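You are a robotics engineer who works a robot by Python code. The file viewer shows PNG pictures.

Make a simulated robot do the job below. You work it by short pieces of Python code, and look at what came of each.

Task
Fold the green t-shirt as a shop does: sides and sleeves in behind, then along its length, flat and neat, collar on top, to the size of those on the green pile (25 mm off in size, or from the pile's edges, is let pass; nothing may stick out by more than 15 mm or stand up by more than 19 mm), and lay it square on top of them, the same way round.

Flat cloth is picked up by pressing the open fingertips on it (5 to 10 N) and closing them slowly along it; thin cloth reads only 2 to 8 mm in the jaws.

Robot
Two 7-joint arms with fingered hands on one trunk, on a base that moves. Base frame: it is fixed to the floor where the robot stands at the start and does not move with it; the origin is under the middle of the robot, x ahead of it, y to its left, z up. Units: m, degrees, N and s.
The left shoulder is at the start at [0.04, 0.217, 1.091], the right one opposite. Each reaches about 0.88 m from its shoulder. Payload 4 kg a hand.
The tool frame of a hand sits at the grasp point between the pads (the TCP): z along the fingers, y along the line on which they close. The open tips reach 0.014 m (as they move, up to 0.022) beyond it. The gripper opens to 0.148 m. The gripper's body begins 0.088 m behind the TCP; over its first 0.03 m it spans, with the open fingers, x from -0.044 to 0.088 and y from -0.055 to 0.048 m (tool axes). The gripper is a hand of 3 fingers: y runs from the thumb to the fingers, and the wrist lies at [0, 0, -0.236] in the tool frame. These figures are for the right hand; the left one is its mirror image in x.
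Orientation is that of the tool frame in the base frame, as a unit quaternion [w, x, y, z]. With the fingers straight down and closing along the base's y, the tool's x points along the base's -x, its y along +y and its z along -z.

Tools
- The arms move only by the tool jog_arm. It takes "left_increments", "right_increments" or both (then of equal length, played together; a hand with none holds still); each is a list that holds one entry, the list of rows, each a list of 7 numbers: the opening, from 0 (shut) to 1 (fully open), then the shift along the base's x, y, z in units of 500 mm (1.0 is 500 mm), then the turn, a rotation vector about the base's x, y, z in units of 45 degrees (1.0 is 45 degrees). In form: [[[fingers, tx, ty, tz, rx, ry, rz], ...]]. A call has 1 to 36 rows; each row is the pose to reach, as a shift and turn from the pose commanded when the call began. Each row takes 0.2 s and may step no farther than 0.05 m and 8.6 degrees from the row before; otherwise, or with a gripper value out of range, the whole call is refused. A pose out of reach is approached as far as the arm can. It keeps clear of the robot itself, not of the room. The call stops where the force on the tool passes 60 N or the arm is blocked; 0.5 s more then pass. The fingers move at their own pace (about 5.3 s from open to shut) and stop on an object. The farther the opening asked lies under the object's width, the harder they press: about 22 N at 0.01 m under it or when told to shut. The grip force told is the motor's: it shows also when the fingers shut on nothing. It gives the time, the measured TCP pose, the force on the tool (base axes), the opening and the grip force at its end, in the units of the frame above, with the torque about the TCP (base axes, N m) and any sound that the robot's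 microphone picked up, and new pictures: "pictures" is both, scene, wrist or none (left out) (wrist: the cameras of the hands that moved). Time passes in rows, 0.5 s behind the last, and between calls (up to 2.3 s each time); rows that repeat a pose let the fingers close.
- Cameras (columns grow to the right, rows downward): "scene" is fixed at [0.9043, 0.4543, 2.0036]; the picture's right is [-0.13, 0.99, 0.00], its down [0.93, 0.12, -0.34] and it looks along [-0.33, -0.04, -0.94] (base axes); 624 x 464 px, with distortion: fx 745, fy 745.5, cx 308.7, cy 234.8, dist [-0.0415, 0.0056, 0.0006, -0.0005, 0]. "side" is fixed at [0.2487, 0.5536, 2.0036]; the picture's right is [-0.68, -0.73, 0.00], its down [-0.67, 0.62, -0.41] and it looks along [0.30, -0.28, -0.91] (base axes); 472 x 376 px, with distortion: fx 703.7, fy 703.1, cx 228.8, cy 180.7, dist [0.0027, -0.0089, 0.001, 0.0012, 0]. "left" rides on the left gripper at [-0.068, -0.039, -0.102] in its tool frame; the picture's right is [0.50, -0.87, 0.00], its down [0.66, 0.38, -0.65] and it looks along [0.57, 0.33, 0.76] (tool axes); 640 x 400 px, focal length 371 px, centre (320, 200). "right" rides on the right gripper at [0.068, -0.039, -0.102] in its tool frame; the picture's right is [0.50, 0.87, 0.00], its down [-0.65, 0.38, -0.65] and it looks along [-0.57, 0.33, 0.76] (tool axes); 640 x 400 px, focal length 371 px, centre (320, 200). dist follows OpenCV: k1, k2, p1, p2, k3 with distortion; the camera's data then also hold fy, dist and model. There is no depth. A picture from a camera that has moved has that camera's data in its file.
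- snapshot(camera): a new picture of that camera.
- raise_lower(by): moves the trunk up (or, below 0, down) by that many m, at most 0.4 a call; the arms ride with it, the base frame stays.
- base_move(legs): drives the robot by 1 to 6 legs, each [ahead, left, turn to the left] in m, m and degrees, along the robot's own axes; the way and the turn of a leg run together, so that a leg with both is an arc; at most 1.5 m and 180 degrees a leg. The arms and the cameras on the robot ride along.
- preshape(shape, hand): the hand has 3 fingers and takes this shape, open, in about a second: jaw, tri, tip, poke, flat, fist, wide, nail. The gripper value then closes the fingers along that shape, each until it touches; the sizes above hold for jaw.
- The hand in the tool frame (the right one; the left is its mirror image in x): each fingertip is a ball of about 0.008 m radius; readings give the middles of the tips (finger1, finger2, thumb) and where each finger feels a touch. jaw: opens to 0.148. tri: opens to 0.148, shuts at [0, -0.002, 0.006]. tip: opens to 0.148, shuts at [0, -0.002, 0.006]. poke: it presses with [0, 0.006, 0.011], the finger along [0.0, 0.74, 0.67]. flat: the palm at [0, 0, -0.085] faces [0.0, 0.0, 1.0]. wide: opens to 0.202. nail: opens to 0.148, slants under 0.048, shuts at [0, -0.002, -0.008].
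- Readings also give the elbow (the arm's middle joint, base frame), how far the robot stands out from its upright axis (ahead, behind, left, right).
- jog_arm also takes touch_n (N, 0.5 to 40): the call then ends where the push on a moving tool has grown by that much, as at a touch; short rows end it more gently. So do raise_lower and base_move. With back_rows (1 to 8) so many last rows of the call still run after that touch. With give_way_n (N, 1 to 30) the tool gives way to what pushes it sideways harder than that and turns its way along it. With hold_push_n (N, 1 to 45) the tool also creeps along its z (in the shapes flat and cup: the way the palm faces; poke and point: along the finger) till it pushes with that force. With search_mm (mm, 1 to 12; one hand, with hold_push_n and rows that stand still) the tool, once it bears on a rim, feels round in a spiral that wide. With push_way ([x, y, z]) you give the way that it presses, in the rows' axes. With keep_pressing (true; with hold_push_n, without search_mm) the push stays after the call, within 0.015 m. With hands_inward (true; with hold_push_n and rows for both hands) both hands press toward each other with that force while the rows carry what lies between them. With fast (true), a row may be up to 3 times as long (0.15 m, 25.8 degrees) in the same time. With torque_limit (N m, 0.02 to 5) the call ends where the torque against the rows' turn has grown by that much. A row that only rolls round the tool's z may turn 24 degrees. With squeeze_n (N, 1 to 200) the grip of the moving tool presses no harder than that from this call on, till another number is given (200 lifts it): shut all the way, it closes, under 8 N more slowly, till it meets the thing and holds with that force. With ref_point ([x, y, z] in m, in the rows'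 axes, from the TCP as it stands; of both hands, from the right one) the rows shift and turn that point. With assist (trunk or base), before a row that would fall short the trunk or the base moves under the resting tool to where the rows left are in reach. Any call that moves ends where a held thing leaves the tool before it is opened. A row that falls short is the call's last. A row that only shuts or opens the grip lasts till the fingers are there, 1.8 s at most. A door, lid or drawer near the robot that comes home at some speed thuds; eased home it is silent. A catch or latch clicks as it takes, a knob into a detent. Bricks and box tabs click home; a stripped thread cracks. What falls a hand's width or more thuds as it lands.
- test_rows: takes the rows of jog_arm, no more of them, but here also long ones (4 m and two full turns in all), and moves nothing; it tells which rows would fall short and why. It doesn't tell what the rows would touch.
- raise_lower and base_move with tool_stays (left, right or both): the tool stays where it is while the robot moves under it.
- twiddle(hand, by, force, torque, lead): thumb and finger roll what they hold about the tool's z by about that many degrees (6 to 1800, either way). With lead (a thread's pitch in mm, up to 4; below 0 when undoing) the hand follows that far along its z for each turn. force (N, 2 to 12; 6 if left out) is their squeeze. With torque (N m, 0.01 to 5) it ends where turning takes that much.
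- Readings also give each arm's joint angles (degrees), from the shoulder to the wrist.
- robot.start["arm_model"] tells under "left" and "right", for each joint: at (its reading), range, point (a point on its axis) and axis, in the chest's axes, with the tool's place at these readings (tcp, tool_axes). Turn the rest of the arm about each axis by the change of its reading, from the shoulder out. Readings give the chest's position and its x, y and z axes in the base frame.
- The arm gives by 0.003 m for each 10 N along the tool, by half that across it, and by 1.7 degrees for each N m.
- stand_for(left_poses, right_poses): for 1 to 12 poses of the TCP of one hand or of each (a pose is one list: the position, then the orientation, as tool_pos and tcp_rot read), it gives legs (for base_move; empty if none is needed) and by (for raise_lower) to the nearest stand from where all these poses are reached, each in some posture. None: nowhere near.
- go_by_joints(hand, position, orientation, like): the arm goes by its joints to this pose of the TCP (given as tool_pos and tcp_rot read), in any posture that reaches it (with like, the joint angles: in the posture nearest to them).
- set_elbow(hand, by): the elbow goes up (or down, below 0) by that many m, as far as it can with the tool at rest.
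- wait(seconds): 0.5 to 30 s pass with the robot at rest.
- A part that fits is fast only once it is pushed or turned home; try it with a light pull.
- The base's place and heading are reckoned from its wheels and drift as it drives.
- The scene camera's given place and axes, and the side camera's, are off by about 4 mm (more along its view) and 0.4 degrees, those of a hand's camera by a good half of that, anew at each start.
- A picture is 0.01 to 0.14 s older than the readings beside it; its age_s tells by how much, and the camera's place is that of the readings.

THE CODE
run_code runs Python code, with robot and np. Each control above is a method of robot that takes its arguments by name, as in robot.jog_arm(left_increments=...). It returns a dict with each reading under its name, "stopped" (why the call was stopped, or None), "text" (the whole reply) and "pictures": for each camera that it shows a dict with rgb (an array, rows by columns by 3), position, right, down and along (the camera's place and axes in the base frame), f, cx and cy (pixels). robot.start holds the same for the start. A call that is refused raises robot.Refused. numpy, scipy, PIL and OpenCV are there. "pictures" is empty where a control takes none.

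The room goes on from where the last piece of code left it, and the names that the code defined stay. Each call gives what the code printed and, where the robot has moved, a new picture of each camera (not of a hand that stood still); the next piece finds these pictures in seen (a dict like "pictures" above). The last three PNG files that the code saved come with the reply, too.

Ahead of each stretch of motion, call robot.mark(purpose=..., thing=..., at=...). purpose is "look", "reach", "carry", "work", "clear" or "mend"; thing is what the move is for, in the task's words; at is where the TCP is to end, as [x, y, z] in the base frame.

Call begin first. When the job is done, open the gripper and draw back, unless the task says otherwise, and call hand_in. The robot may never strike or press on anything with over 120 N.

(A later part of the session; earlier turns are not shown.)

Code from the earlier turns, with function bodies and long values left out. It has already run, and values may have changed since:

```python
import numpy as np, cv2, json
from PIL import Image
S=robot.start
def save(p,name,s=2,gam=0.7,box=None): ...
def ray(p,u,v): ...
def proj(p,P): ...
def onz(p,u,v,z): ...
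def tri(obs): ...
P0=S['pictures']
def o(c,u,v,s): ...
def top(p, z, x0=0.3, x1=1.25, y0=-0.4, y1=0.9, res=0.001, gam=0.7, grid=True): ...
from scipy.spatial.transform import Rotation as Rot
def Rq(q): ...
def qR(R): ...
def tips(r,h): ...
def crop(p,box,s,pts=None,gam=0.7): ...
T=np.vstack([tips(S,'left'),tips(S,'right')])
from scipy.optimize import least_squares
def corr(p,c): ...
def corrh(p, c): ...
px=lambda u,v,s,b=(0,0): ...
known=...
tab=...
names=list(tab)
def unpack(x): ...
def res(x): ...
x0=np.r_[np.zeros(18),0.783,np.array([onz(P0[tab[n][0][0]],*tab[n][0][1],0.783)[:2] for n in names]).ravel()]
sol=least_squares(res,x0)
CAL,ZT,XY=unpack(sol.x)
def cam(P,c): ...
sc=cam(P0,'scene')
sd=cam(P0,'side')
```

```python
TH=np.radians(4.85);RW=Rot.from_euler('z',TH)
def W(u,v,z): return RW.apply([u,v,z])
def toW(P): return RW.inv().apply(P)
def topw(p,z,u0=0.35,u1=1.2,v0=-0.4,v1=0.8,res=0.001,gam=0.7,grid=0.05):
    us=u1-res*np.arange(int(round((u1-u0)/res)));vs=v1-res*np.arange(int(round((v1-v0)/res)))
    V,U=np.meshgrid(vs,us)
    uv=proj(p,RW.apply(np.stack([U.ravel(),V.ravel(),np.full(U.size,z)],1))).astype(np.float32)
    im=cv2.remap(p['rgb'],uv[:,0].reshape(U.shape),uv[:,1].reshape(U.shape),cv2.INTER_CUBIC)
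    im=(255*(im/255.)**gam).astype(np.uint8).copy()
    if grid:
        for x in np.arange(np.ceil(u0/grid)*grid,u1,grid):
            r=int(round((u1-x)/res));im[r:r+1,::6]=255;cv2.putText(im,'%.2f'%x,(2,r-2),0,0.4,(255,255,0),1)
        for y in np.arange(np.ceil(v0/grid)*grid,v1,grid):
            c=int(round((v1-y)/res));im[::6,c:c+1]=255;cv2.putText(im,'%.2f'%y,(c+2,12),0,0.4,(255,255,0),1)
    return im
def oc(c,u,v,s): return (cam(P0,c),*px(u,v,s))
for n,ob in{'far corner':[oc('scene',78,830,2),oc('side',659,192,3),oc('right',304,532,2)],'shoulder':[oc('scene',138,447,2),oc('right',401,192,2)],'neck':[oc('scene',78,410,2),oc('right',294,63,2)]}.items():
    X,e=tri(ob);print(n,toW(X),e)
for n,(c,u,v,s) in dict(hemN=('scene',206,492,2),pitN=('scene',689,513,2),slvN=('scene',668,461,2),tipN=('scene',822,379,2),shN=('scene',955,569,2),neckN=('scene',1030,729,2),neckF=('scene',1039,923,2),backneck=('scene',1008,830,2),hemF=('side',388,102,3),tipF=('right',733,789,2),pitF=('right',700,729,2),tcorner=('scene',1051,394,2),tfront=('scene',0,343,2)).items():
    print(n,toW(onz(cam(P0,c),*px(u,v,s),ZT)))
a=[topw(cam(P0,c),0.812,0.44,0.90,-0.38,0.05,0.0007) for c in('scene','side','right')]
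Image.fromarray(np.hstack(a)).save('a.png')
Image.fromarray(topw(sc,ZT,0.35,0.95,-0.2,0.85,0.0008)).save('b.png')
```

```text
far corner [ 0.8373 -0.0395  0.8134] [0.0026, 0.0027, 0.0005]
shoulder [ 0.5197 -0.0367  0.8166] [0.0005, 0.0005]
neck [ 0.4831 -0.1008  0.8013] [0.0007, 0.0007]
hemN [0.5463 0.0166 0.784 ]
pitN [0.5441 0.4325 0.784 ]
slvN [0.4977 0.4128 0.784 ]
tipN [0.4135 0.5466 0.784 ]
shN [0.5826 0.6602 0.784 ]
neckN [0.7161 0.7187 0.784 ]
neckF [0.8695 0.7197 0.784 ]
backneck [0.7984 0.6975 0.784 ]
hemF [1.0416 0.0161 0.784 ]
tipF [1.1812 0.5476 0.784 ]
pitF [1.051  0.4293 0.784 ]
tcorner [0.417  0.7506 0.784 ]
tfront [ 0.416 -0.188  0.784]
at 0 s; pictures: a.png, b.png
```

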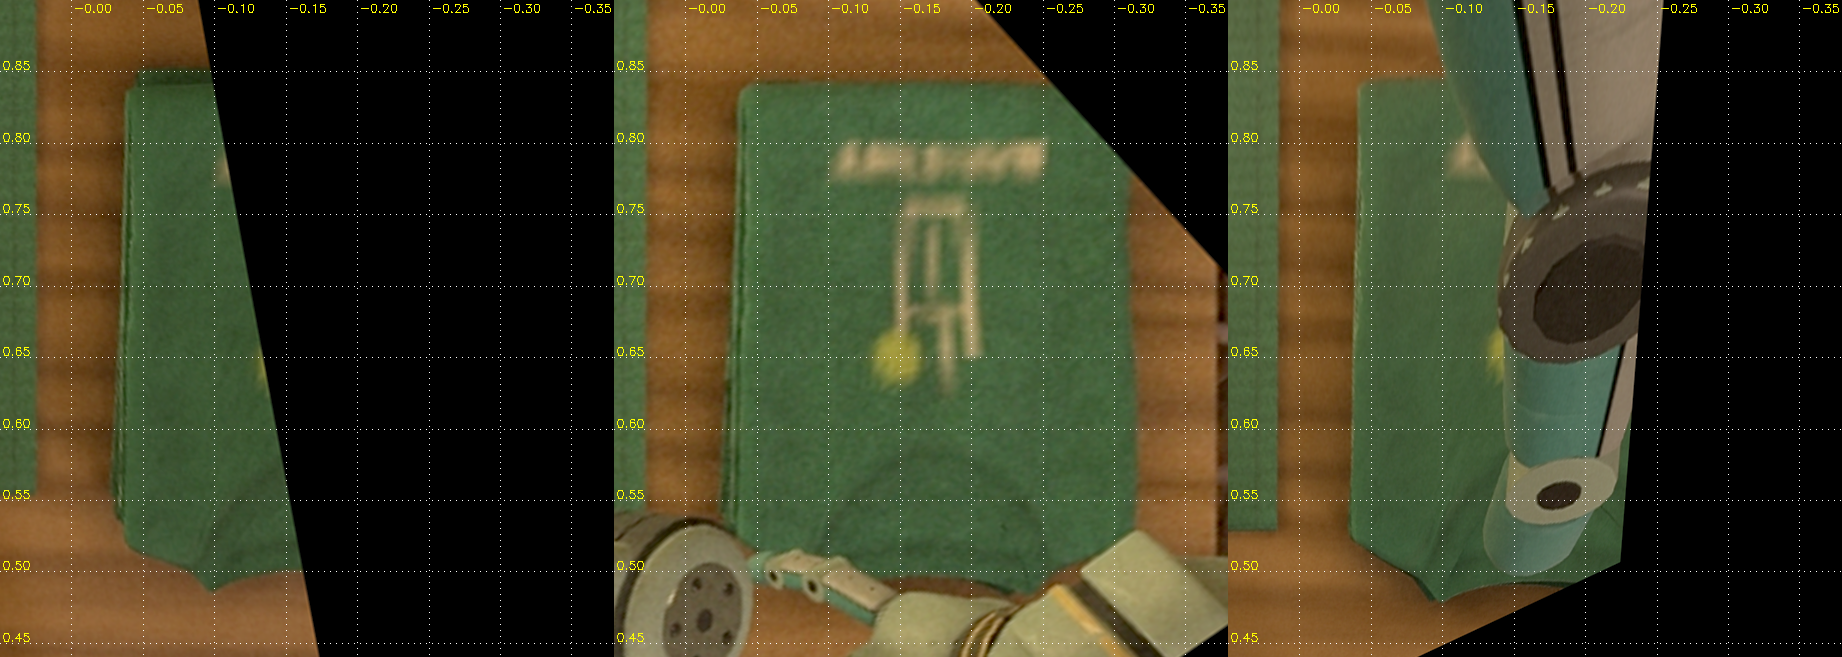

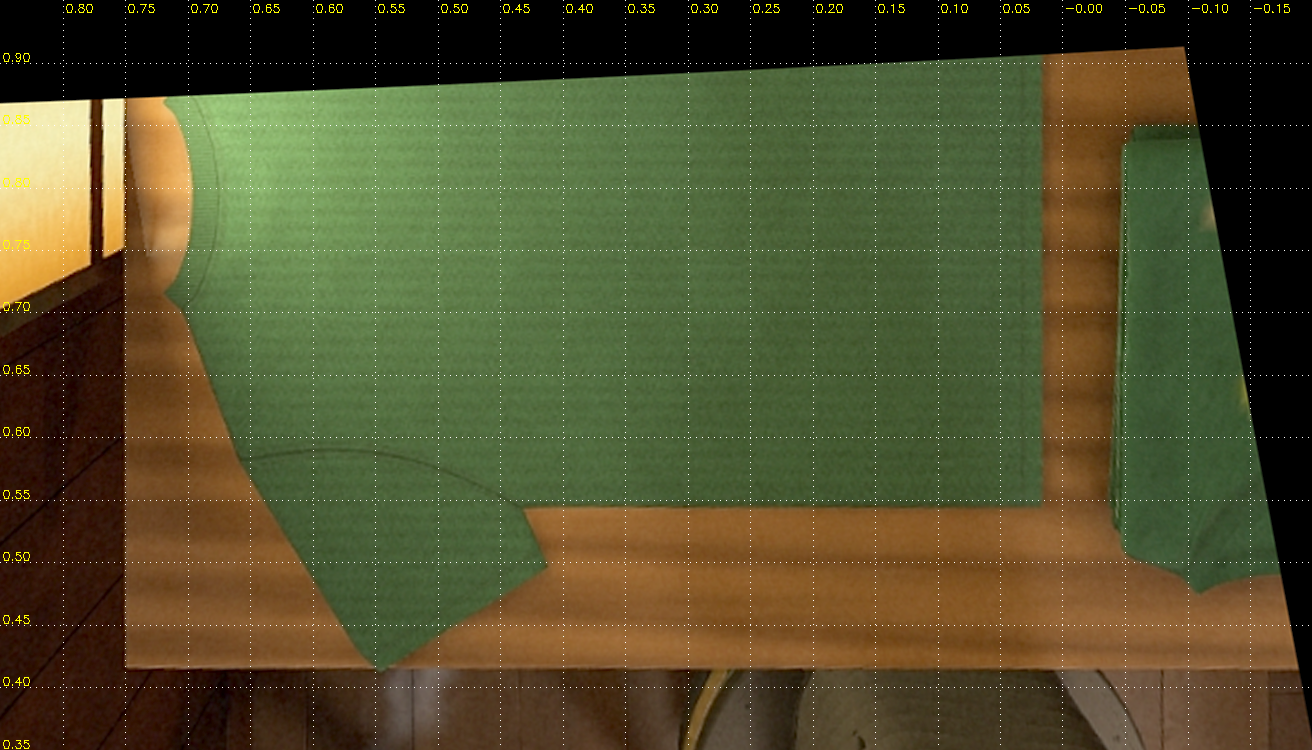

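```python
AM=S['arm_model']
def fk(h,q):
    m=AM[h];R=np.eye(3);t=np.zeros(3);pts=[];axs=[]
    for a,p,q0,qq in zip(m['axis'],m['point'],m['at'],q):
        a=np.array(a)/np.linalg.norm(a);p=np.array(p)
        pts.append(R@p+t);axs.append(R@a)
        Ri=Rot.from_rotvec(a*np.radians(qq-q0)).as_matrix()
        t=R@(p-Ri@p)+t;R=R@Ri
    return R@np.array(m['tcp'])+t,R@np.array(m['tool_axes']).T,np.array(pts),np.array(axs)
for h in('left','right'):
    print(h,fk(h,AM[h]['at'])[:2]);print(fk(h,[0,0,0,0,0,0,0])[2:])
DOWN=Rot.from_quat([0,1,0,0])
def ori(yaw=0,tilt=0,tdir=0):
    # work frame: yaw of the closing line about the vertical (0: thumb->fingers along +v); fingers lean by tilt toward direction tdir (0:+u, 90:+v)
    ax=np.array([np.sin(np.radians(tdir)),-np.cos(np.radians(tdir)),0])
    return RW*Rot.from_rotvec(ax*np.radians(tilt))*Rot.from_euler('z',yaw,degrees=True)*DOWN
print(ori(0,30,0).apply([0,0,1]))
for u in(0.7,0.8,0.9,1.0,1.1):
    try:
        r=robot.stand_for(left_poses=[list(W(u,0.55,0.8))+qR(ori())],right_poses=[list(W(u,0.05,0.8))+qR(ori())])
        print(u,{k:v for k,v in r.items() if k!='pictures'})
    except Exception as e: print(u,e)
```

```text
left (array([ 0.2899,  0.4589, -0.0305]), array([[-1.    , -0.001 ,  0.0075],
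       [-0.001 ,  1.    ,  0.0025],
       [-0.0075,  0.0025, -1.    ]]))
(array([[ 0.0352,  0.145 ,  0.0012],
       [ 0.0352,  0.2152,  0.0013],
       [ 0.0356,  0.2154, -0.1083],
       [ 0.0668,  0.2156, -0.3638],
       [ 0.0371,  0.2158, -0.4528],
       [ 0.038 ,  0.216 , -0.6417],
       [ 0.0382,  0.2161, -0.6967]]), array([[ 0.    , -1.    , -0.0013],
       [ 1.    ,  0.0001,  0.0044],
       [-0.0043, -0.0013,  1.    ],
       [ 0.0001, -1.    , -0.0013],
       [-0.0044, -0.0013,  1.    ],
       [-0.0021, -0.8666,  0.499 ],
       [-0.0044, -0.0014,  1.    ]]))
right (array([ 0.367 ,  0.0699, -0.0034]), array([[-1.    ,  0.0015,  0.0076],
       [ 0.0016,  1.    ,  0.0023],
       [-0.0076,  0.0023, -1.    ]]))
(array([[ 0.0352, -0.1478,  0.0008],
       [ 0.0352, -0.2179,  0.0007],
       [ 0.0357, -0.2178, -0.1089],
       [ 0.0669, -0.2174, -0.3644],
       [ 0.0372, -0.2173, -0.4534],
       [ 0.038 , -0.217 , -0.6423],
       [ 0.0382, -0.217 , -0.6973]]), array([[ 0.    , -1.    , -0.0013],
       [-1.    , -0.0001, -0.0044],
       [ 0.0044,  0.0013, -1.    ],
       [ 0.0001, -1.    , -0.0013],
       [ 0.0044,  0.0013, -1.    ],
       [ 0.0024, -0.8652, -0.5014],
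       [ 0.0044,  0.0014, -1.    ]]))
[ 0.4982  0.0423 -0.866 ]
0.7 {'stopped': None, 'text': 'legs: [[0.15, 0.225, 0.0]]\nby: 0.0', 'legs': [[0.15, 0.225, 0.0]], 'by': 0.0}
0.8 {'stopped': None, 'text': 'legs: [[0.225, 0.3, 0.0]]\nby: -0.2', 'legs': [[0.225, 0.3, 0.0]], 'by': -0.2}
0.9 {'stopped': None, 'text': 'legs: None\nby: None', 'legs': None, 'by': None}
1.0 {'stopped': None, 'text': 'legs: None\nby: None', 'legs': None, 'by': None}
1.1 {'stopped': None, 'text': 'legs: None\nby: None', 'legs': None, 'by': None}
at 0 s; pictures: scene, side
```

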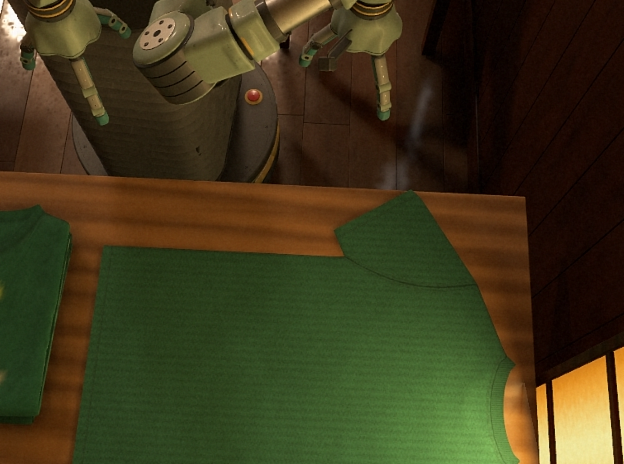

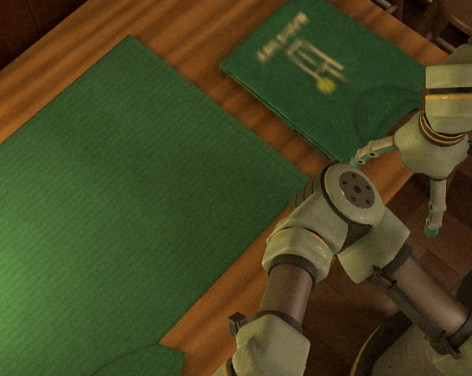

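```python
def sf(l=None,r=None):
    kw={}
    if l is not None: kw['left_poses']=[list(map(float,W(*p[:3])))+qR(ori(*p[3:])) for p in l]
    if r is not None: kw['right_poses']=[list(map(float,W(*p[:3])))+qR(ori(*p[3:])) for p in r]
    x=robot.stand_for(**kw);return x['legs'],x['by']
for u in(0.84,0.88,0.92,0.96,1.0,1.05): print(u,sf(l=[(u,0.53,0.8)]),sf(l=[(u,0.53,0.8)],r=[(u-0.13,0.04,0.8)]))
# base and column outlines, as seen by the scene camera
for z in(0.2,0.25,0.3):
    print(z,[onz(sc,*px(u,v,4),z)[:2] for u,v in[(288,490),(1118,530),(1012,385),(430,700),(885,700),(870,720)]])
for z in(0.2,0.25,0.3):
    print(z,[onz(P0['left'],*px(u,v,2),z)[:2] for u,v in[(995,70),(1028,20),(1040,85),(1060,120)]])
X,e=tri([(sc,*px(1012,385,4)),(P0['left'],*px(995,70,2))]);print('estop',X,e)
save(P0['side'],'a.png',6,0.45,(300,230,472,376))
save(P0['scene'],'b.png',4,0.45,(0,0,320,200))
```

```text
0.84 ([[0.225, 0.3, 0.0], [0.0, 0.0, -15.0]], -0.2) ([[0.225, 0.3, 0.0], [0.0, 0.0, -15.0]], -0.2)
0.88 ([[0.225, 0.3, 0.0], [0.0, 0.0, -15.0]], -0.2) ([[0.225, 0.3, 0.0]], -0.2)
0.92 ([[0.15, 0.45, 0.0], [0.0, 0.0, -60.0]], -0.1) ([[0.225, 0.3, 0.0], [0.0, 0.0, -15.0]], -0.2)
0.96 ([[0.15, 0.45, 0.0], [0.0, 0.0, -60.0]], -0.1) (None, None)
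1.0 ([[0.15, 0.45, 0.0], [0.0, 0.0, -60.0]], -0.1) (None, None)
1.05 (None, None) (None, None)
0.2 [array([ 0.0357, -0.289 ]), array([-0.0102,  0.2729]), array([-0.1103,  0.1846]), array([ 0.1749, -0.1586]), array([0.1344, 0.1389]), array([0.1499, 0.1316])]
0.25 [array([ 0.0598, -0.2683]), array([0.0152, 0.2779]), array([-0.0821,  0.1922]), array([ 0.1951, -0.1415]), array([0.1558, 0.1477]), array([0.1708, 0.1406])]
0.3 [array([ 0.0838, -0.2477]), array([0.0405, 0.283 ]), array([-0.054 ,  0.1997]), array([ 0.2153, -0.1245]), array([0.1771, 0.1564]), array([0.1918, 0.1495])]
0.2 [array([-0.1036,  0.189 ]), array([-0.0653,  0.1423]), array([-0.1499,  0.1444]), array([-0.2082,  0.1305])]
0.25 [array([-0.079 ,  0.2012]), array([-0.0428,  0.157 ]), array([-0.123 ,  0.1589]), array([-0.1782,  0.1457])]
0.3 [array([-0.0545,  0.2135]), array([-0.0202,  0.1717]), array([-0.096 ,  0.1735]), array([-0.1482,  0.161 ])]
estop [-0.1067  0.1868  0.2002] [0.0035, 0.0035]
at 0 s; pictures: scene, side, a.png, b.png
```

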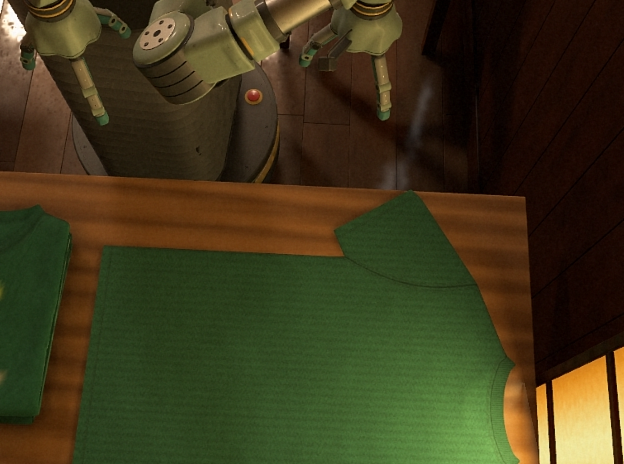

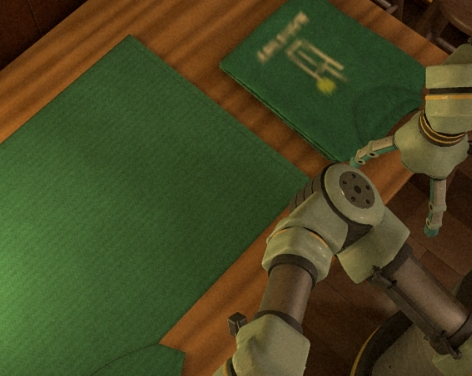

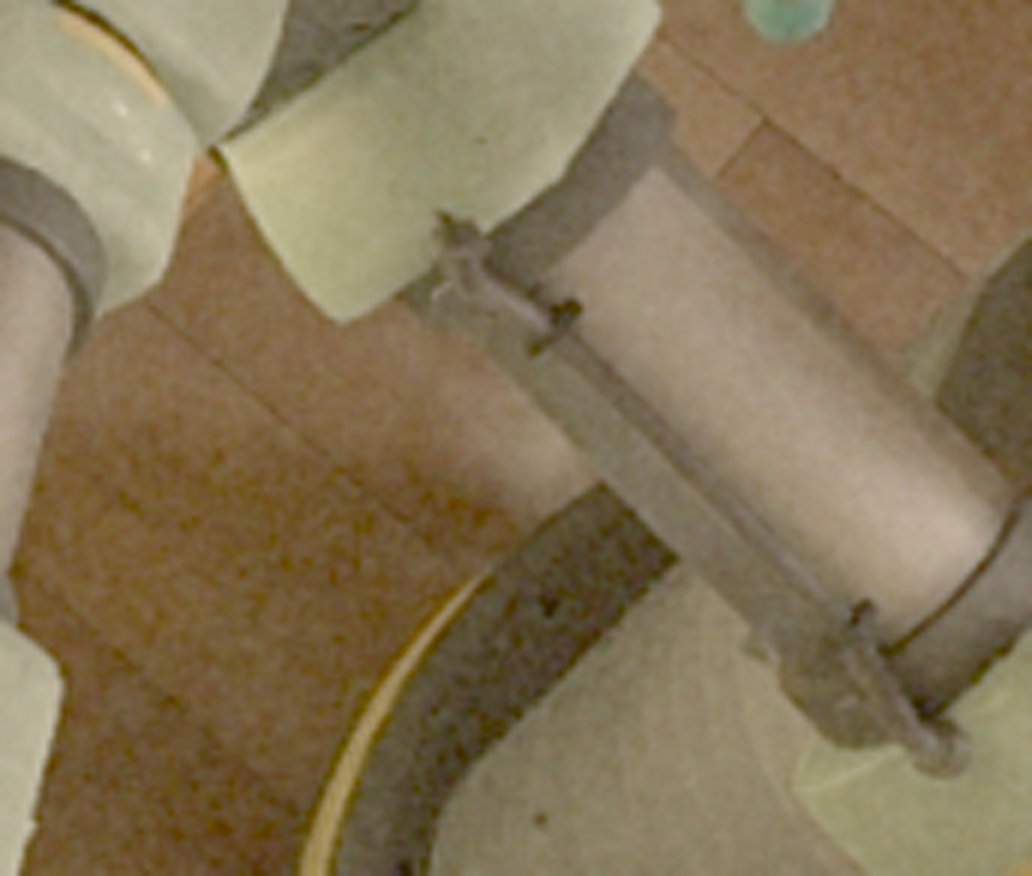

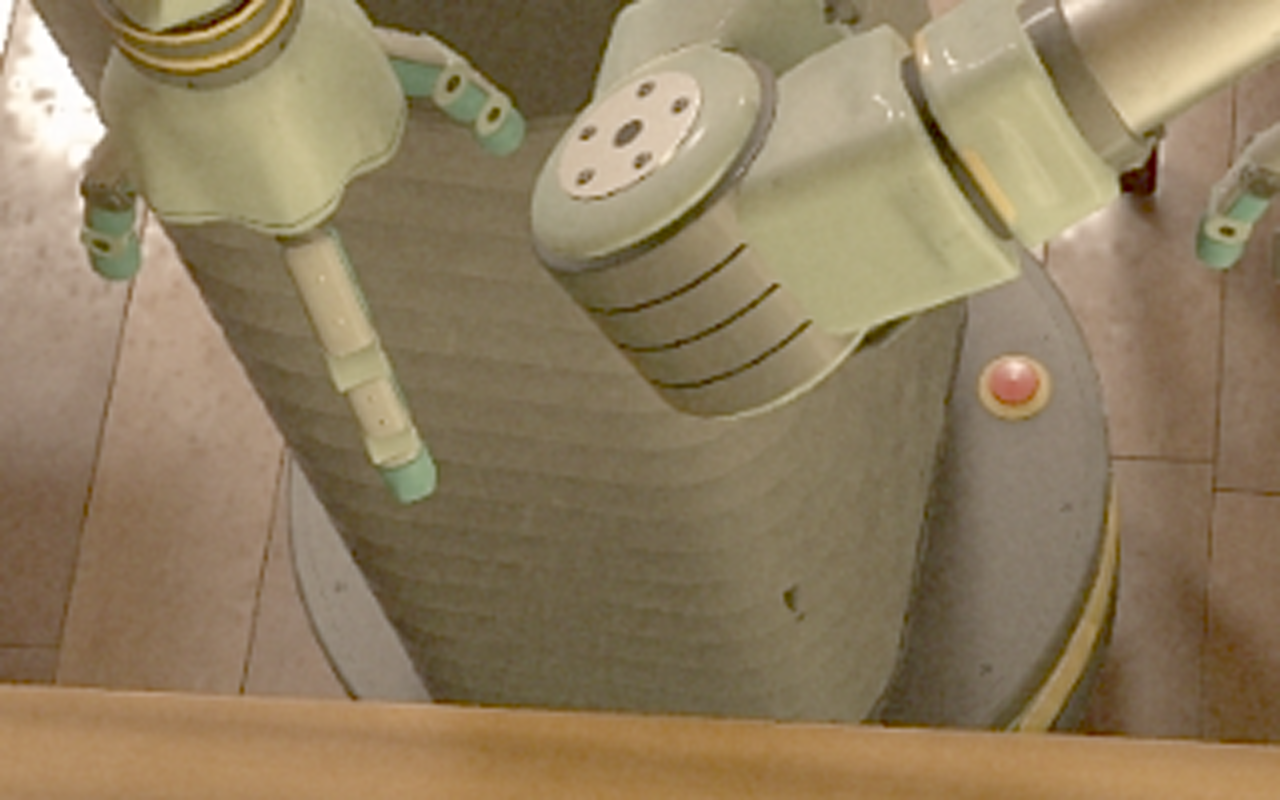

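```python
for z in(0.17,0.2):
    print(z,[onz(sd,*px(u,v,6,(300,230)),z)[:2] for u,v in[(678,562),(570,665),(475,765),(440,820),(432,870),(600,487),(330,870)]])
print('column top',[ (z,onz(sc,*px(470,120,4),z)[:2]) for z in(0.7,0.8,0.9)])
def ik(h,p,R,q0,it=200,w_el=None):
    q=np.array(q0,float);rg=np.array(AM[h]['range'])
    for i in range(it):
        t,Rm,pts,axs=fk(h,q)
        e=np.r_[p-t,0.3*Rot.from_matrix(R@Rm.T).as_rotvec()]
        if np.linalg.norm(e)<2e-4: break
        J=np.vstack([np.cross(axs,t-pts).T,0.3*axs.T])
        for k in range(3):
            dq=J.T@np.linalg.solve(J@J.T+1e-4*np.eye(6),e)
            bad=((q<=rg[:,0]+1e-6)&(dq<0))|((q>=rg[:,1]-1e-6)&(dq>0))
            if not bad.any(): break
            J[:,bad]=0
        dq=np.degrees(dq);dq*=min(1,8/max(1e-9,abs(dq).max()))
        q=np.clip(q+dq,rg[:,0],rg[:,1])
    return q,np.linalg.norm(e),pts
def ikw(h,base,zc,uvz,R,q0):
    # base=(u,v,heading in work frame), zc chest height
    Rb=RW*Rot.from_euler('z',base[2],degrees=True);ob=W(base[0],base[1],zc)+Rb.apply([0.008,0,0])
    q,e,pts=ik(h,Rb.inv().apply(W(*uvz)-ob),(Rb.inv()*R).as_matrix(),q0)
    return q,e,toW(Rb.apply(pts[3])+ob)
QL=S['left_joint angles'];QR=S['right_joint angles']
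for zc in(1.09,1.2,1.3):
  print('chest',zc)
  q=QL
  for p in[(0.43,0.535,0.80),(0.3,0.535,0.86),(0.22,0.535,0.86),(0.42,0.535,1.0),(0.64,0.535,0.82)]:
    q,e,el=ikw('left',(0.0,0.28,0),zc,p,ori(),q);print(' L',p,q.round(),round(e,4),el)
  q=QR
  for p in[(0.57,0.04,0.80),(0.34,0.04,0.83),(0.42,0.04,0.9),(0.52,0.04,0.82)]:
    q,e,el=ikw('right',(0.0,0.28,0),zc,p,ori(),q);print(' R',p,q.round(),round(e,4),el)
```

```text
0.17 [array([ 0.2219, -0.0827]), array([ 0.224 , -0.0146]), array([0.2232, 0.0471]), array([0.2177, 0.0752]), array([0.206, 0.093]), array([ 0.267 , -0.0826]), array([0.2353, 0.1247])]
0.2 [array([ 0.2224, -0.0723]), array([ 0.2244, -0.0053]), array([0.2236, 0.0554]), array([0.2183, 0.083 ]), array([0.2067, 0.1005]), array([ 0.2667, -0.0722]), array([0.2355, 0.1317])]
column top [(0.7, array([ 0.0554, -0.0409])), (0.8, array([ 0.1206, -0.0028])), (0.9, array([0.1857, 0.0354]))]
chest 1.09
 L (0.43, 0.535, 0.8) [ 54. -23.  52. 105.  44. 164. 131.] 0.0668 [0.3335 0.3744 0.903 ]
 L (0.3, 0.535, 0.86) [ 72. -23.  67. 144.  10. 164.  76.] 0.0685 [0.3769 0.378  0.9954]
 L (0.22, 0.535, 0.86) [ 69. -23.  64. 144.   4. 164.  74.] 0.0808 [0.3714 0.3775 0.9783]
 L (0.42, 0.535, 1.0) [ 93. -23.  67. 106.   4. 164. 109.] 0.0787 [0.3887 0.3779 1.1254]
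 L (0.64, 0.535, 0.82) [ 63.  -9.  28.  63.  73. 164. 172.] 0.0182 [0.3802 0.4541 0.9533]
 R (0.57, 0.04, 0.8) [  86.   37.  -93.   81. -124.  101.  103.] 0.0 [ 0.3527 -0.1328  1.0669]
 R (0.34, 0.04, 0.83) [  85.   57.  -91.  138. -129.  108.  136.] 0.0 [ 0.265  -0.2291  1.0731]
 R (0.42, 0.04, 0.9) [  96.   52.  -89.  120. -121.  114.  121.] 0.0001 [ 0.2905 -0.207   1.1178]
 R (0.52, 0.04, 0.82) [  87.   43.  -93.   96. -125.  104.  111.] 0.0 [ 0.3309 -0.1645  1.0772]
chest 1.2
 L (0.43, 0.535, 0.8) [ 30. -23.  35. 109.  66. 164. 150.] 0.0068 [0.2388 0.3686 0.9184]
 L (0.3, 0.535, 0.86) [  4. -23.  21. 139.  74. 164. 153.] 0.0933 [0.0977 0.3629 0.8639]
 L (0.22, 0.535, 0.86) [ -7. -23.  20. 144.  78. 164. 155.] 0.1039 [0.0313 0.3622 0.86  ]
 L (0.42, 0.535, 1.0) [ 76. -23.  65. 110.  21. 164. 112.] 0.0803 [0.3825 0.3776 1.1283]
 L (0.64, 0.535, 0.82) [ 51.  -6.  23.  71.  83. 164. 172.] 0.0679 [0.3437 0.4658 0.9936]
 R (0.57, 0.04, 0.8) [  74.   34.  -93.   74. -126.   89.  105.] 0.0 [ 0.3511 -0.1158  1.1122]
 R (0.34, 0.04, 0.83) [  71.   56.  -97.  132. -143.   97.  139.] 0.0 [ 0.2606 -0.222   1.1214]
 R (0.42, 0.04, 0.9) [  82.   52.  -93.  120. -130.  102.  127.] 0.0 [ 0.2907 -0.2059  1.1658]
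 R (0.52, 0.04, 0.82) [  75.   41.  -94.   91. -129.   92.  114.] 0.0 [ 0.3299 -0.1529  1.1241]
chest 1.3
 L (0.43, 0.535, 0.8) [ 27. -23.  42. 101.  94. 136. 172.] 0.0259 [0.2182 0.3715 1.004 ]
 L (0.3, 0.535, 0.86) [  5. -23.  29. 130.  79. 164. 152.] 0.0194 [0.1022 0.3662 0.9634]
 L (0.22, 0.535, 0.86) [-10. -23.  27. 142.  87. 164. 154.] 0.0229 [0.0133 0.3654 0.9599]
 L (0.42, 0.535, 1.0) [ 51. -23.  51. 107.  46. 164. 131.] 0.0688 [0.324  0.3742 1.0993]
 L (0.64, 0.535, 0.82) [ 43.  -5.  21.  74.  89. 164. 172.] 0.1274 [0.3129 0.4753 1.0539]
 R (0.57, 0.04, 0.8) [  64.   28.  -92.   59. -125.   78.  103.] 0.0001 [ 0.3469 -0.0804  1.1532]
 R (0.34, 0.04, 0.83) [  58.   52.  -99.  120. -150.   86.  141.] 0.0 [ 0.2538 -0.206   1.1662]
 R (0.42, 0.04, 0.9) [  70.   49.  -96.  113. -137.   91.  130.] 0.0 [ 0.2883 -0.1949  1.2102]
 R (0.52, 0.04, 0.82) [  65.   36.  -94.   79. -130.   81.  114.] 0.0001 [ 0.3264 -0.1281  1.1668]
at 0 s; pictures: none, as the robot has not moved
```

```python
rng=np.random.default_rng(0)
def scan(h,base,zc,p,R,n=40,branch=None):
    rg=np.array(AM[h]['range']);out=[]
    for i in range(n):
        q0=np.array([rng.uniform(0,110),rng.uniform(-20,70),rng.uniform(-110,60),rng.uniform(30,130),rng.uniform(-150,150),rng.uniform(50,150),rng.uniform(-100,100)])
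        if branch=='pos': q0[4]=rng.uniform(40,160)
        if branch=='neg': q0[4]=rng.uniform(-160,-60)
        q,e,el=ikw(h,base,zc,p,R,q0)
        if e<1e-3 and q[5]>0 and(branch is None or (q[4]>0)==(branch=='pos')): out.append(np.r_[q,el])
    return np.array(out)
import time;t0=time.time()
for zc in(1.2,1.28):
  print('chest',zc)
  for p in[(0.46,0.537,0.80),(0.26,0.537,0.84),(0.43,0.537,0.97),(0.615,0.537,0.82)]:
    o_=scan('left',(0.0,0.22,0),zc,p,ori(-102),14,'pos')
    if len(o_):
        o_=o_[np.argsort(o_[:,4])];print(' L',p,len(o_),'\n   ',o_[0].round(2),'\n   ',o_[-1].round(2))
    else: print(' L',p,'none')
print(time.time()-t0)
```

```text
chest 1.2
 L (0.46, 0.537, 0.8) 11 
    [ 35.96 -14.85  39.35 101.09  68.49 164.    46.23   0.27   0.36   0.93] 
    [ 28.45  35.05 -21.95 101.11 164.   148.64 133.84   0.21   0.64   0.95]
 L (0.26, 0.537, 0.84) 1 
    [ 90.27 -22.9  125.72 143.71  95.96  82.38  18.23   0.39   0.32   1.19] 
    [ 90.27 -22.9  125.72 143.71  95.96  82.38  18.23   0.39   0.32   1.19]
 L (0.43, 0.537, 0.97) none
 L (0.615, 0.537, 0.82) 12 
    [ 70.99 -13.58  79.03  55.31  76.77 102.34  95.31   0.39   0.38   1.09] 
    [ 53.11  19.76 -21.61  55.33 162.79 130.08 126.43   0.34   0.55   1.02]
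chest 1.28
 L (0.46, 0.537, 0.8) 10 
    [ 34.66 -18.23  49.3   91.86  96.85 127.36  74.49   0.26   0.34   1.  ] 
    [ 20.91   4.36  13.54  91.87 117.45 149.8   91.8    0.2    0.47   0.95]
 L (0.26, 0.537, 0.84) none
 L (0.43, 0.537, 0.97) none
 L (0.615, 0.537, 0.82) 9 
    [ 59.    -6.08  59.22  41.68  98.69 100.18 107.61   0.37   0.42   1.11] 
    [ 50.56  14.35 -14.1   41.67 164.   110.88 130.4    0.34   0.52   1.08]
3.158877372741699
at 0 s; pictures: none, as the robot has not moved
```

```python
for zc in(1.09,1.18):
  print('chest',zc)
  for p in[(0.46,0.537,0.80),(0.26,0.537,0.84),(0.43,0.537,0.97),(0.615,0.537,0.82)]:
    o_=scan('left',(0.0,0.15,0),zc,p,ori(138),24,'neg')
    if len(o_):
        o_=o_[np.argsort(o_[:,9])];print(' L',p,len(o_),'\n   ',o_[0].round(2),'\n   ',o_[-1].round(2))
    else: print(' L',p,'none')
  for p in[(0.58,0.05,0.80),(0.37,0.05,0.83),(0.43,0.05,0.87),(0.5,0.05,0.82)]:
    q,e,el=ikw('right',(0.0,0.15,0),zc,p,ori(75),[86,37,-93,81,-124,101,40]);print(' R',p,q.round(),round(e,4),el)
```

```text
chest 1.09
 L (0.46, 0.537, 0.8) 19 
    [  46.1    55.5   -36.51  102.59 -164.    139.71   26.77    0.22    0.66    0.96] 
    [  88.54   64.64  -98.77  102.59 -121.88   96.44   56.96    0.23    0.68    1.08]
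 L (0.26, 0.537, 0.84) 20 
    [  -0.36   66.49   14.09  142.37 -164.    159.01   26.69    0.07    0.7     0.95] 
    [   3.87  100.01  -15.79  142.36 -119.27   89.29   72.71    0.07    0.73    1.15]
 L (0.43, 0.537, 0.97) 22 
    [  78.53   63.07  -52.1   106.56 -161.12  164.     16.29    0.23    0.68    1.07] 
    [-30.38 127.68  24.58 106.53 -85.71  84.97  52.97   0.18   0.65   1.28]
 L (0.615, 0.537, 0.82) 24 
    [  70.94   36.46  -51.65   55.74 -164.    128.31   13.12    0.34    0.56    1.01] 
    [  92.94   39.86 -106.17   55.67 -108.69   95.55   33.68    0.34    0.58    1.1 ]
 R (0.58, 0.05, 0.8) [  86.   19.  -94.   74. -124.  102.   39.] 0.0 [ 0.3971 -0.1593  1.0643]
 R (0.37, 0.05, 0.83) [  85.   31.  -90.  127. -130.  110.   76.] 0.0001 [ 0.3712 -0.2294  1.0649]
 R (0.43, 0.05, 0.87) [  91.   30.  -89.  115. -124.  111.   64.] 0.0 [ 0.3748 -0.2238  1.0985]
 R (0.5, 0.05, 0.82) [  87.   26.  -92.   98. -126.  105.   53.] 0.0 [ 0.3832 -0.2033  1.0722]
chest 1.18
 L (0.46, 0.537, 0.8) 22 
    [  35.05   51.33  -34.17   97.52 -164.    125.49   31.12    0.2     0.64    1.  ] 
    [  79.56   61.51 -103.02   97.51 -121.46   81.59   62.71    0.24    0.67    1.14]
 L (0.26, 0.537, 0.84) 22 
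    [ -12.87   61.49    7.95  138.41 -164.    135.26   37.22    0.03    0.69    1.01] 
    [  85.21   88.48 -111.87  138.41 -135.65   86.6    75.81    0.08    0.73    1.17]
 L (0.43, 0.537, 0.97) 24 
    [  55.25   60.98  -37.51  110.08 -163.98  154.1    22.36    0.22    0.68    1.09] 
    [-44.73 121.94  30.69 110.06 -95.86  78.    62.49   0.21   0.67   1.31]
 L (0.615, 0.537, 0.82) 23 
    [  62.11   32.62  -46.14   49.58 -163.98  115.82   15.92    0.34    0.54    1.05] 
    [  85.01   36.58 -110.58   49.61 -101.     82.71   35.68    0.35    0.56    1.15]
 R (0.58, 0.05, 0.8) [  77.   17.  -94.   68. -127.   93.   40.] 0.0 [ 0.3914 -0.1466  1.0978]
 R (0.37, 0.05, 0.83) [  75.   31.  -96.  123. -140.  103.   77.] 0.0 [ 0.3619 -0.2276  1.0958]
 R (0.43, 0.05, 0.87) [  81.   30.  -93.  113. -132.  104.   66.] 0.0 [ 0.3717 -0.2221  1.1299]
 R (0.5, 0.05, 0.82) [  78.   25.  -95.   94. -131.   97.   55.] 0.0 [ 0.378  -0.1964  1.1054]
at 0 s; pictures: none, as the robot has not moved
```

```python
q1,e,el=ikw('left',(0.0,0.0,0),1.09,(0.45,0.42,1.0),ori(138),[85,55,-75,100,-130,120,40]);print(q1.round(1),e,el)
for s in np.linspace(0,1,11):
    q=np.array(QL)*(1-s)+q1*s;t,Rm,pts,_=fk('left',q);print(round(s,1),t+[0.005,0,1.09],Rm[:,2].round(2),pts[3]+[0.005,0,1.09])
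```

```text
[ 105.    65.7  -84.1   96.5 -135.   139.9   26.7] 5.628423049170882e-06 [0.2138 0.5357 1.1414]
0.0 [0.2948 0.4588 1.059 ] [ 0.01  0.   -1.  ] [0.3954 0.2246 1.1811]
0.1 [0.211  0.466  1.1218] [-0.21  0.07 -0.98] [0.3903 0.2635 1.1884]
0.2 [0.1417 0.435  1.1832] [-0.41  0.04 -0.91] [0.3816 0.3004 1.1936]
0.3 [0.1022 0.3739 1.235 ] [-0.55 -0.08 -0.84] [0.37   0.3355 1.1963]
0.4 [0.1026 0.2983 1.2694] [-0.59 -0.25 -0.77] [0.3558 0.3689 1.1964]
0.5 [0.1442 0.2287 1.2798] [-0.52 -0.42 -0.74] [0.3391 0.4008 1.1938]
0.6 [0.2179 0.1853 1.263 ] [-0.38 -0.54 -0.75] [0.3198 0.4313 1.1884]
0.7 [0.3061 0.1827 1.2199] [-0.19 -0.55 -0.81] [0.2976 0.4604 1.1803]
0.8 [0.3864 0.2261 1.1555] [-0.04 -0.45 -0.89] [0.2722 0.4878 1.1696]
0.9 [0.4381 0.31   1.0786] [ 0.03 -0.25 -0.97] [0.2434 0.5131 1.1565]
1.0 [0.447 0.42  1.   ] [ 0.  0. -1.] [0.2108 0.5357 1.1414]
at 0 s; pictures: none, as the robot has not moved
```

```python
def show(r):
    print('t',r['t'],'stopped',r['stopped'],'base',r.get('robot x, y, heading'),'chest z',r['chest position'][2])
    for h in('left','right'):
        if h+'_tool_pos' in r:
            print(' ',h,'W',toW(np.array(r[h+'_tool_pos'])),'F',r[h+'_force'],'w',r[h+'_gripper_width'],'grip',r[h+'_finger_force'],'q',np.round(r[h+'_joint angles']),'elbow',toW(np.array(r[h+'_elbow'])).round(2))
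            print('     tips',r[h+'_fingertips'],{k:v for k,v in r.items() if k.startswith(h) and 'touch' in k})
    for k in r:
        if 'sound' in k: print(k,r[k])
robot.mark(purpose='reach',thing='near sleeve of the green t-shirt',at=[0.45,0.42,1.0])
Rl=Rot.from_euler('z',138,degrees=True)*DOWN
try:
    r=robot.go_by_joints(hand='left',position=[0.45,0.42,1.0],orientation=qR(Rl),like=[float(x) for x in q1])
    print(r['text']);show(r)
except robot.Refused as e: print('refused',e)
```

```text
t: 6.0
left_tool_pos: [0.4502, 0.4197, 0.9997]
left_tcp_rot: [0.001, 0.934, -0.358, 0.0]
left_force: [-0.2, 0.7, -0.4]
left_wrist_torque: [-0.13, -0.04, 0.0]
left_gripper_width: 0.1478
left_finger_force: 0.0
left_shape: jaw
left_fingertips: [[-0.0715, 0.0411, 0.0056], [0.0714, 0.0414, 0.0057], [-0.0004, -0.0823, 0.0057]]
left_joint angles: [106.3, 65.4, -84.6, 96.9, -134.6, 140.1, 27.4]
left_elbow: [0.211, 0.536, 1.143]
right_tool_pos: [0.3765, 0.0725, 1.0824]
right_tcp_rot: [-0.001, 0.001, 1.0, -0.001]
right_force: [0.0, -0.7, 0.5]
right_wrist_torque: [0.12, 0.01, 0.0]
right_gripper_width: 0.1478
right_finger_force: 0.1
right_shape: jaw
right_fingertips: [[0.0705, 0.0416, 0.0056], [-0.071, 0.041, 0.0061], [-0.0002, -0.0815, 0.0066]]
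right_joint angles: [114.0, 1.9, -75.9, 91.7, -111.4, 129.1, 139.4]
right_elbow: [0.371, -0.199, 1.246]
trunk travel left (down, up): [-0.261, 0.245]
robot x, y, heading: [-0.0034, 0.0022, 0.1]
stands out: [0.52, 0.28, 0.61, 0.28]
chest position: [0.0045, 0.0023, 1.0894]
chest axes: [[1.0, 0.0, -0.0041], [0.0, 1.0, -0.0021], [0.0041, 0.0021, 1.0]]
t 6.0 stopped None base [-0.0034, 0.0022, 0.1] chest z 1.0894
  left W [0.4841 0.3801 0.9997] F [-0.2, 0.7, -0.4] w 0.1478 grip 0.0 q [ 106.   65.  -85.   97. -135.  140.   27.] elbow [0.26 0.52 1.14]
     tips [[-0.0715, 0.0411, 0.0056], [0.0714, 0.0414, 0.0057], [-0.0004, -0.0823, 0.0057]] {}
  right W [0.3813 0.0404 1.0824] F [0.0, -0.7, 0.5] w 0.1478 grip 0.1 q [ 114.    2.  -76.   92. -111.  129.  139.] elbow [ 0.35 -0.23  1.25]
     tips [[0.0705, 0.0416, 0.0056], [-0.071, 0.041, 0.0061], [-0.0002, -0.0815, 0.0066]] {}
at 6 s; pictures: scene, left, side
```

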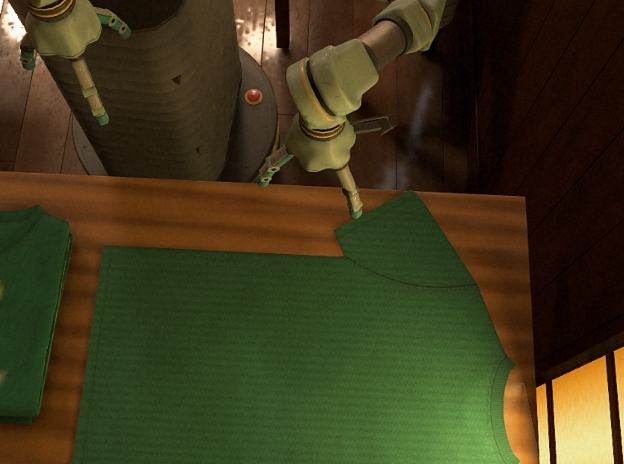

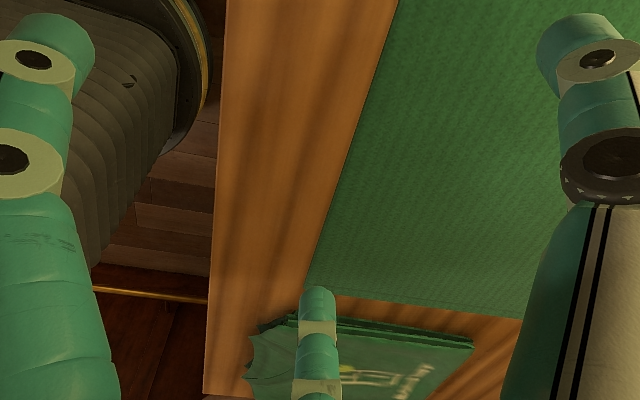

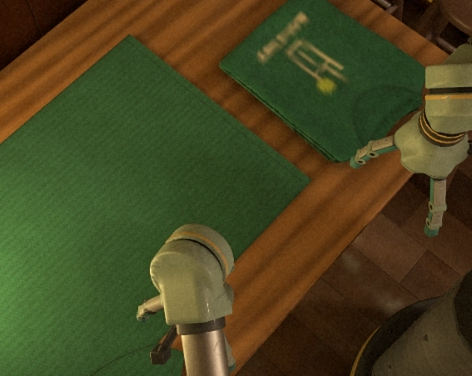

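```python
P1=dict(seen);R1=r
Image.fromarray(crop(P1['left'],(200,260,520,400),5)).save('a.png')
Image.fromarray(crop(P1['left'],(0,0,320,320),4,gam=0.5)).save('b.png')
Image.fromarray(crop(P1['scene'],(0,0,420,240),4,np.vstack([tips(r,'left'),tips(r,'right')]),gam=0.55)).save('c.png')
```

```text
at 6 s; pictures: a.png, b.png, c.png
```

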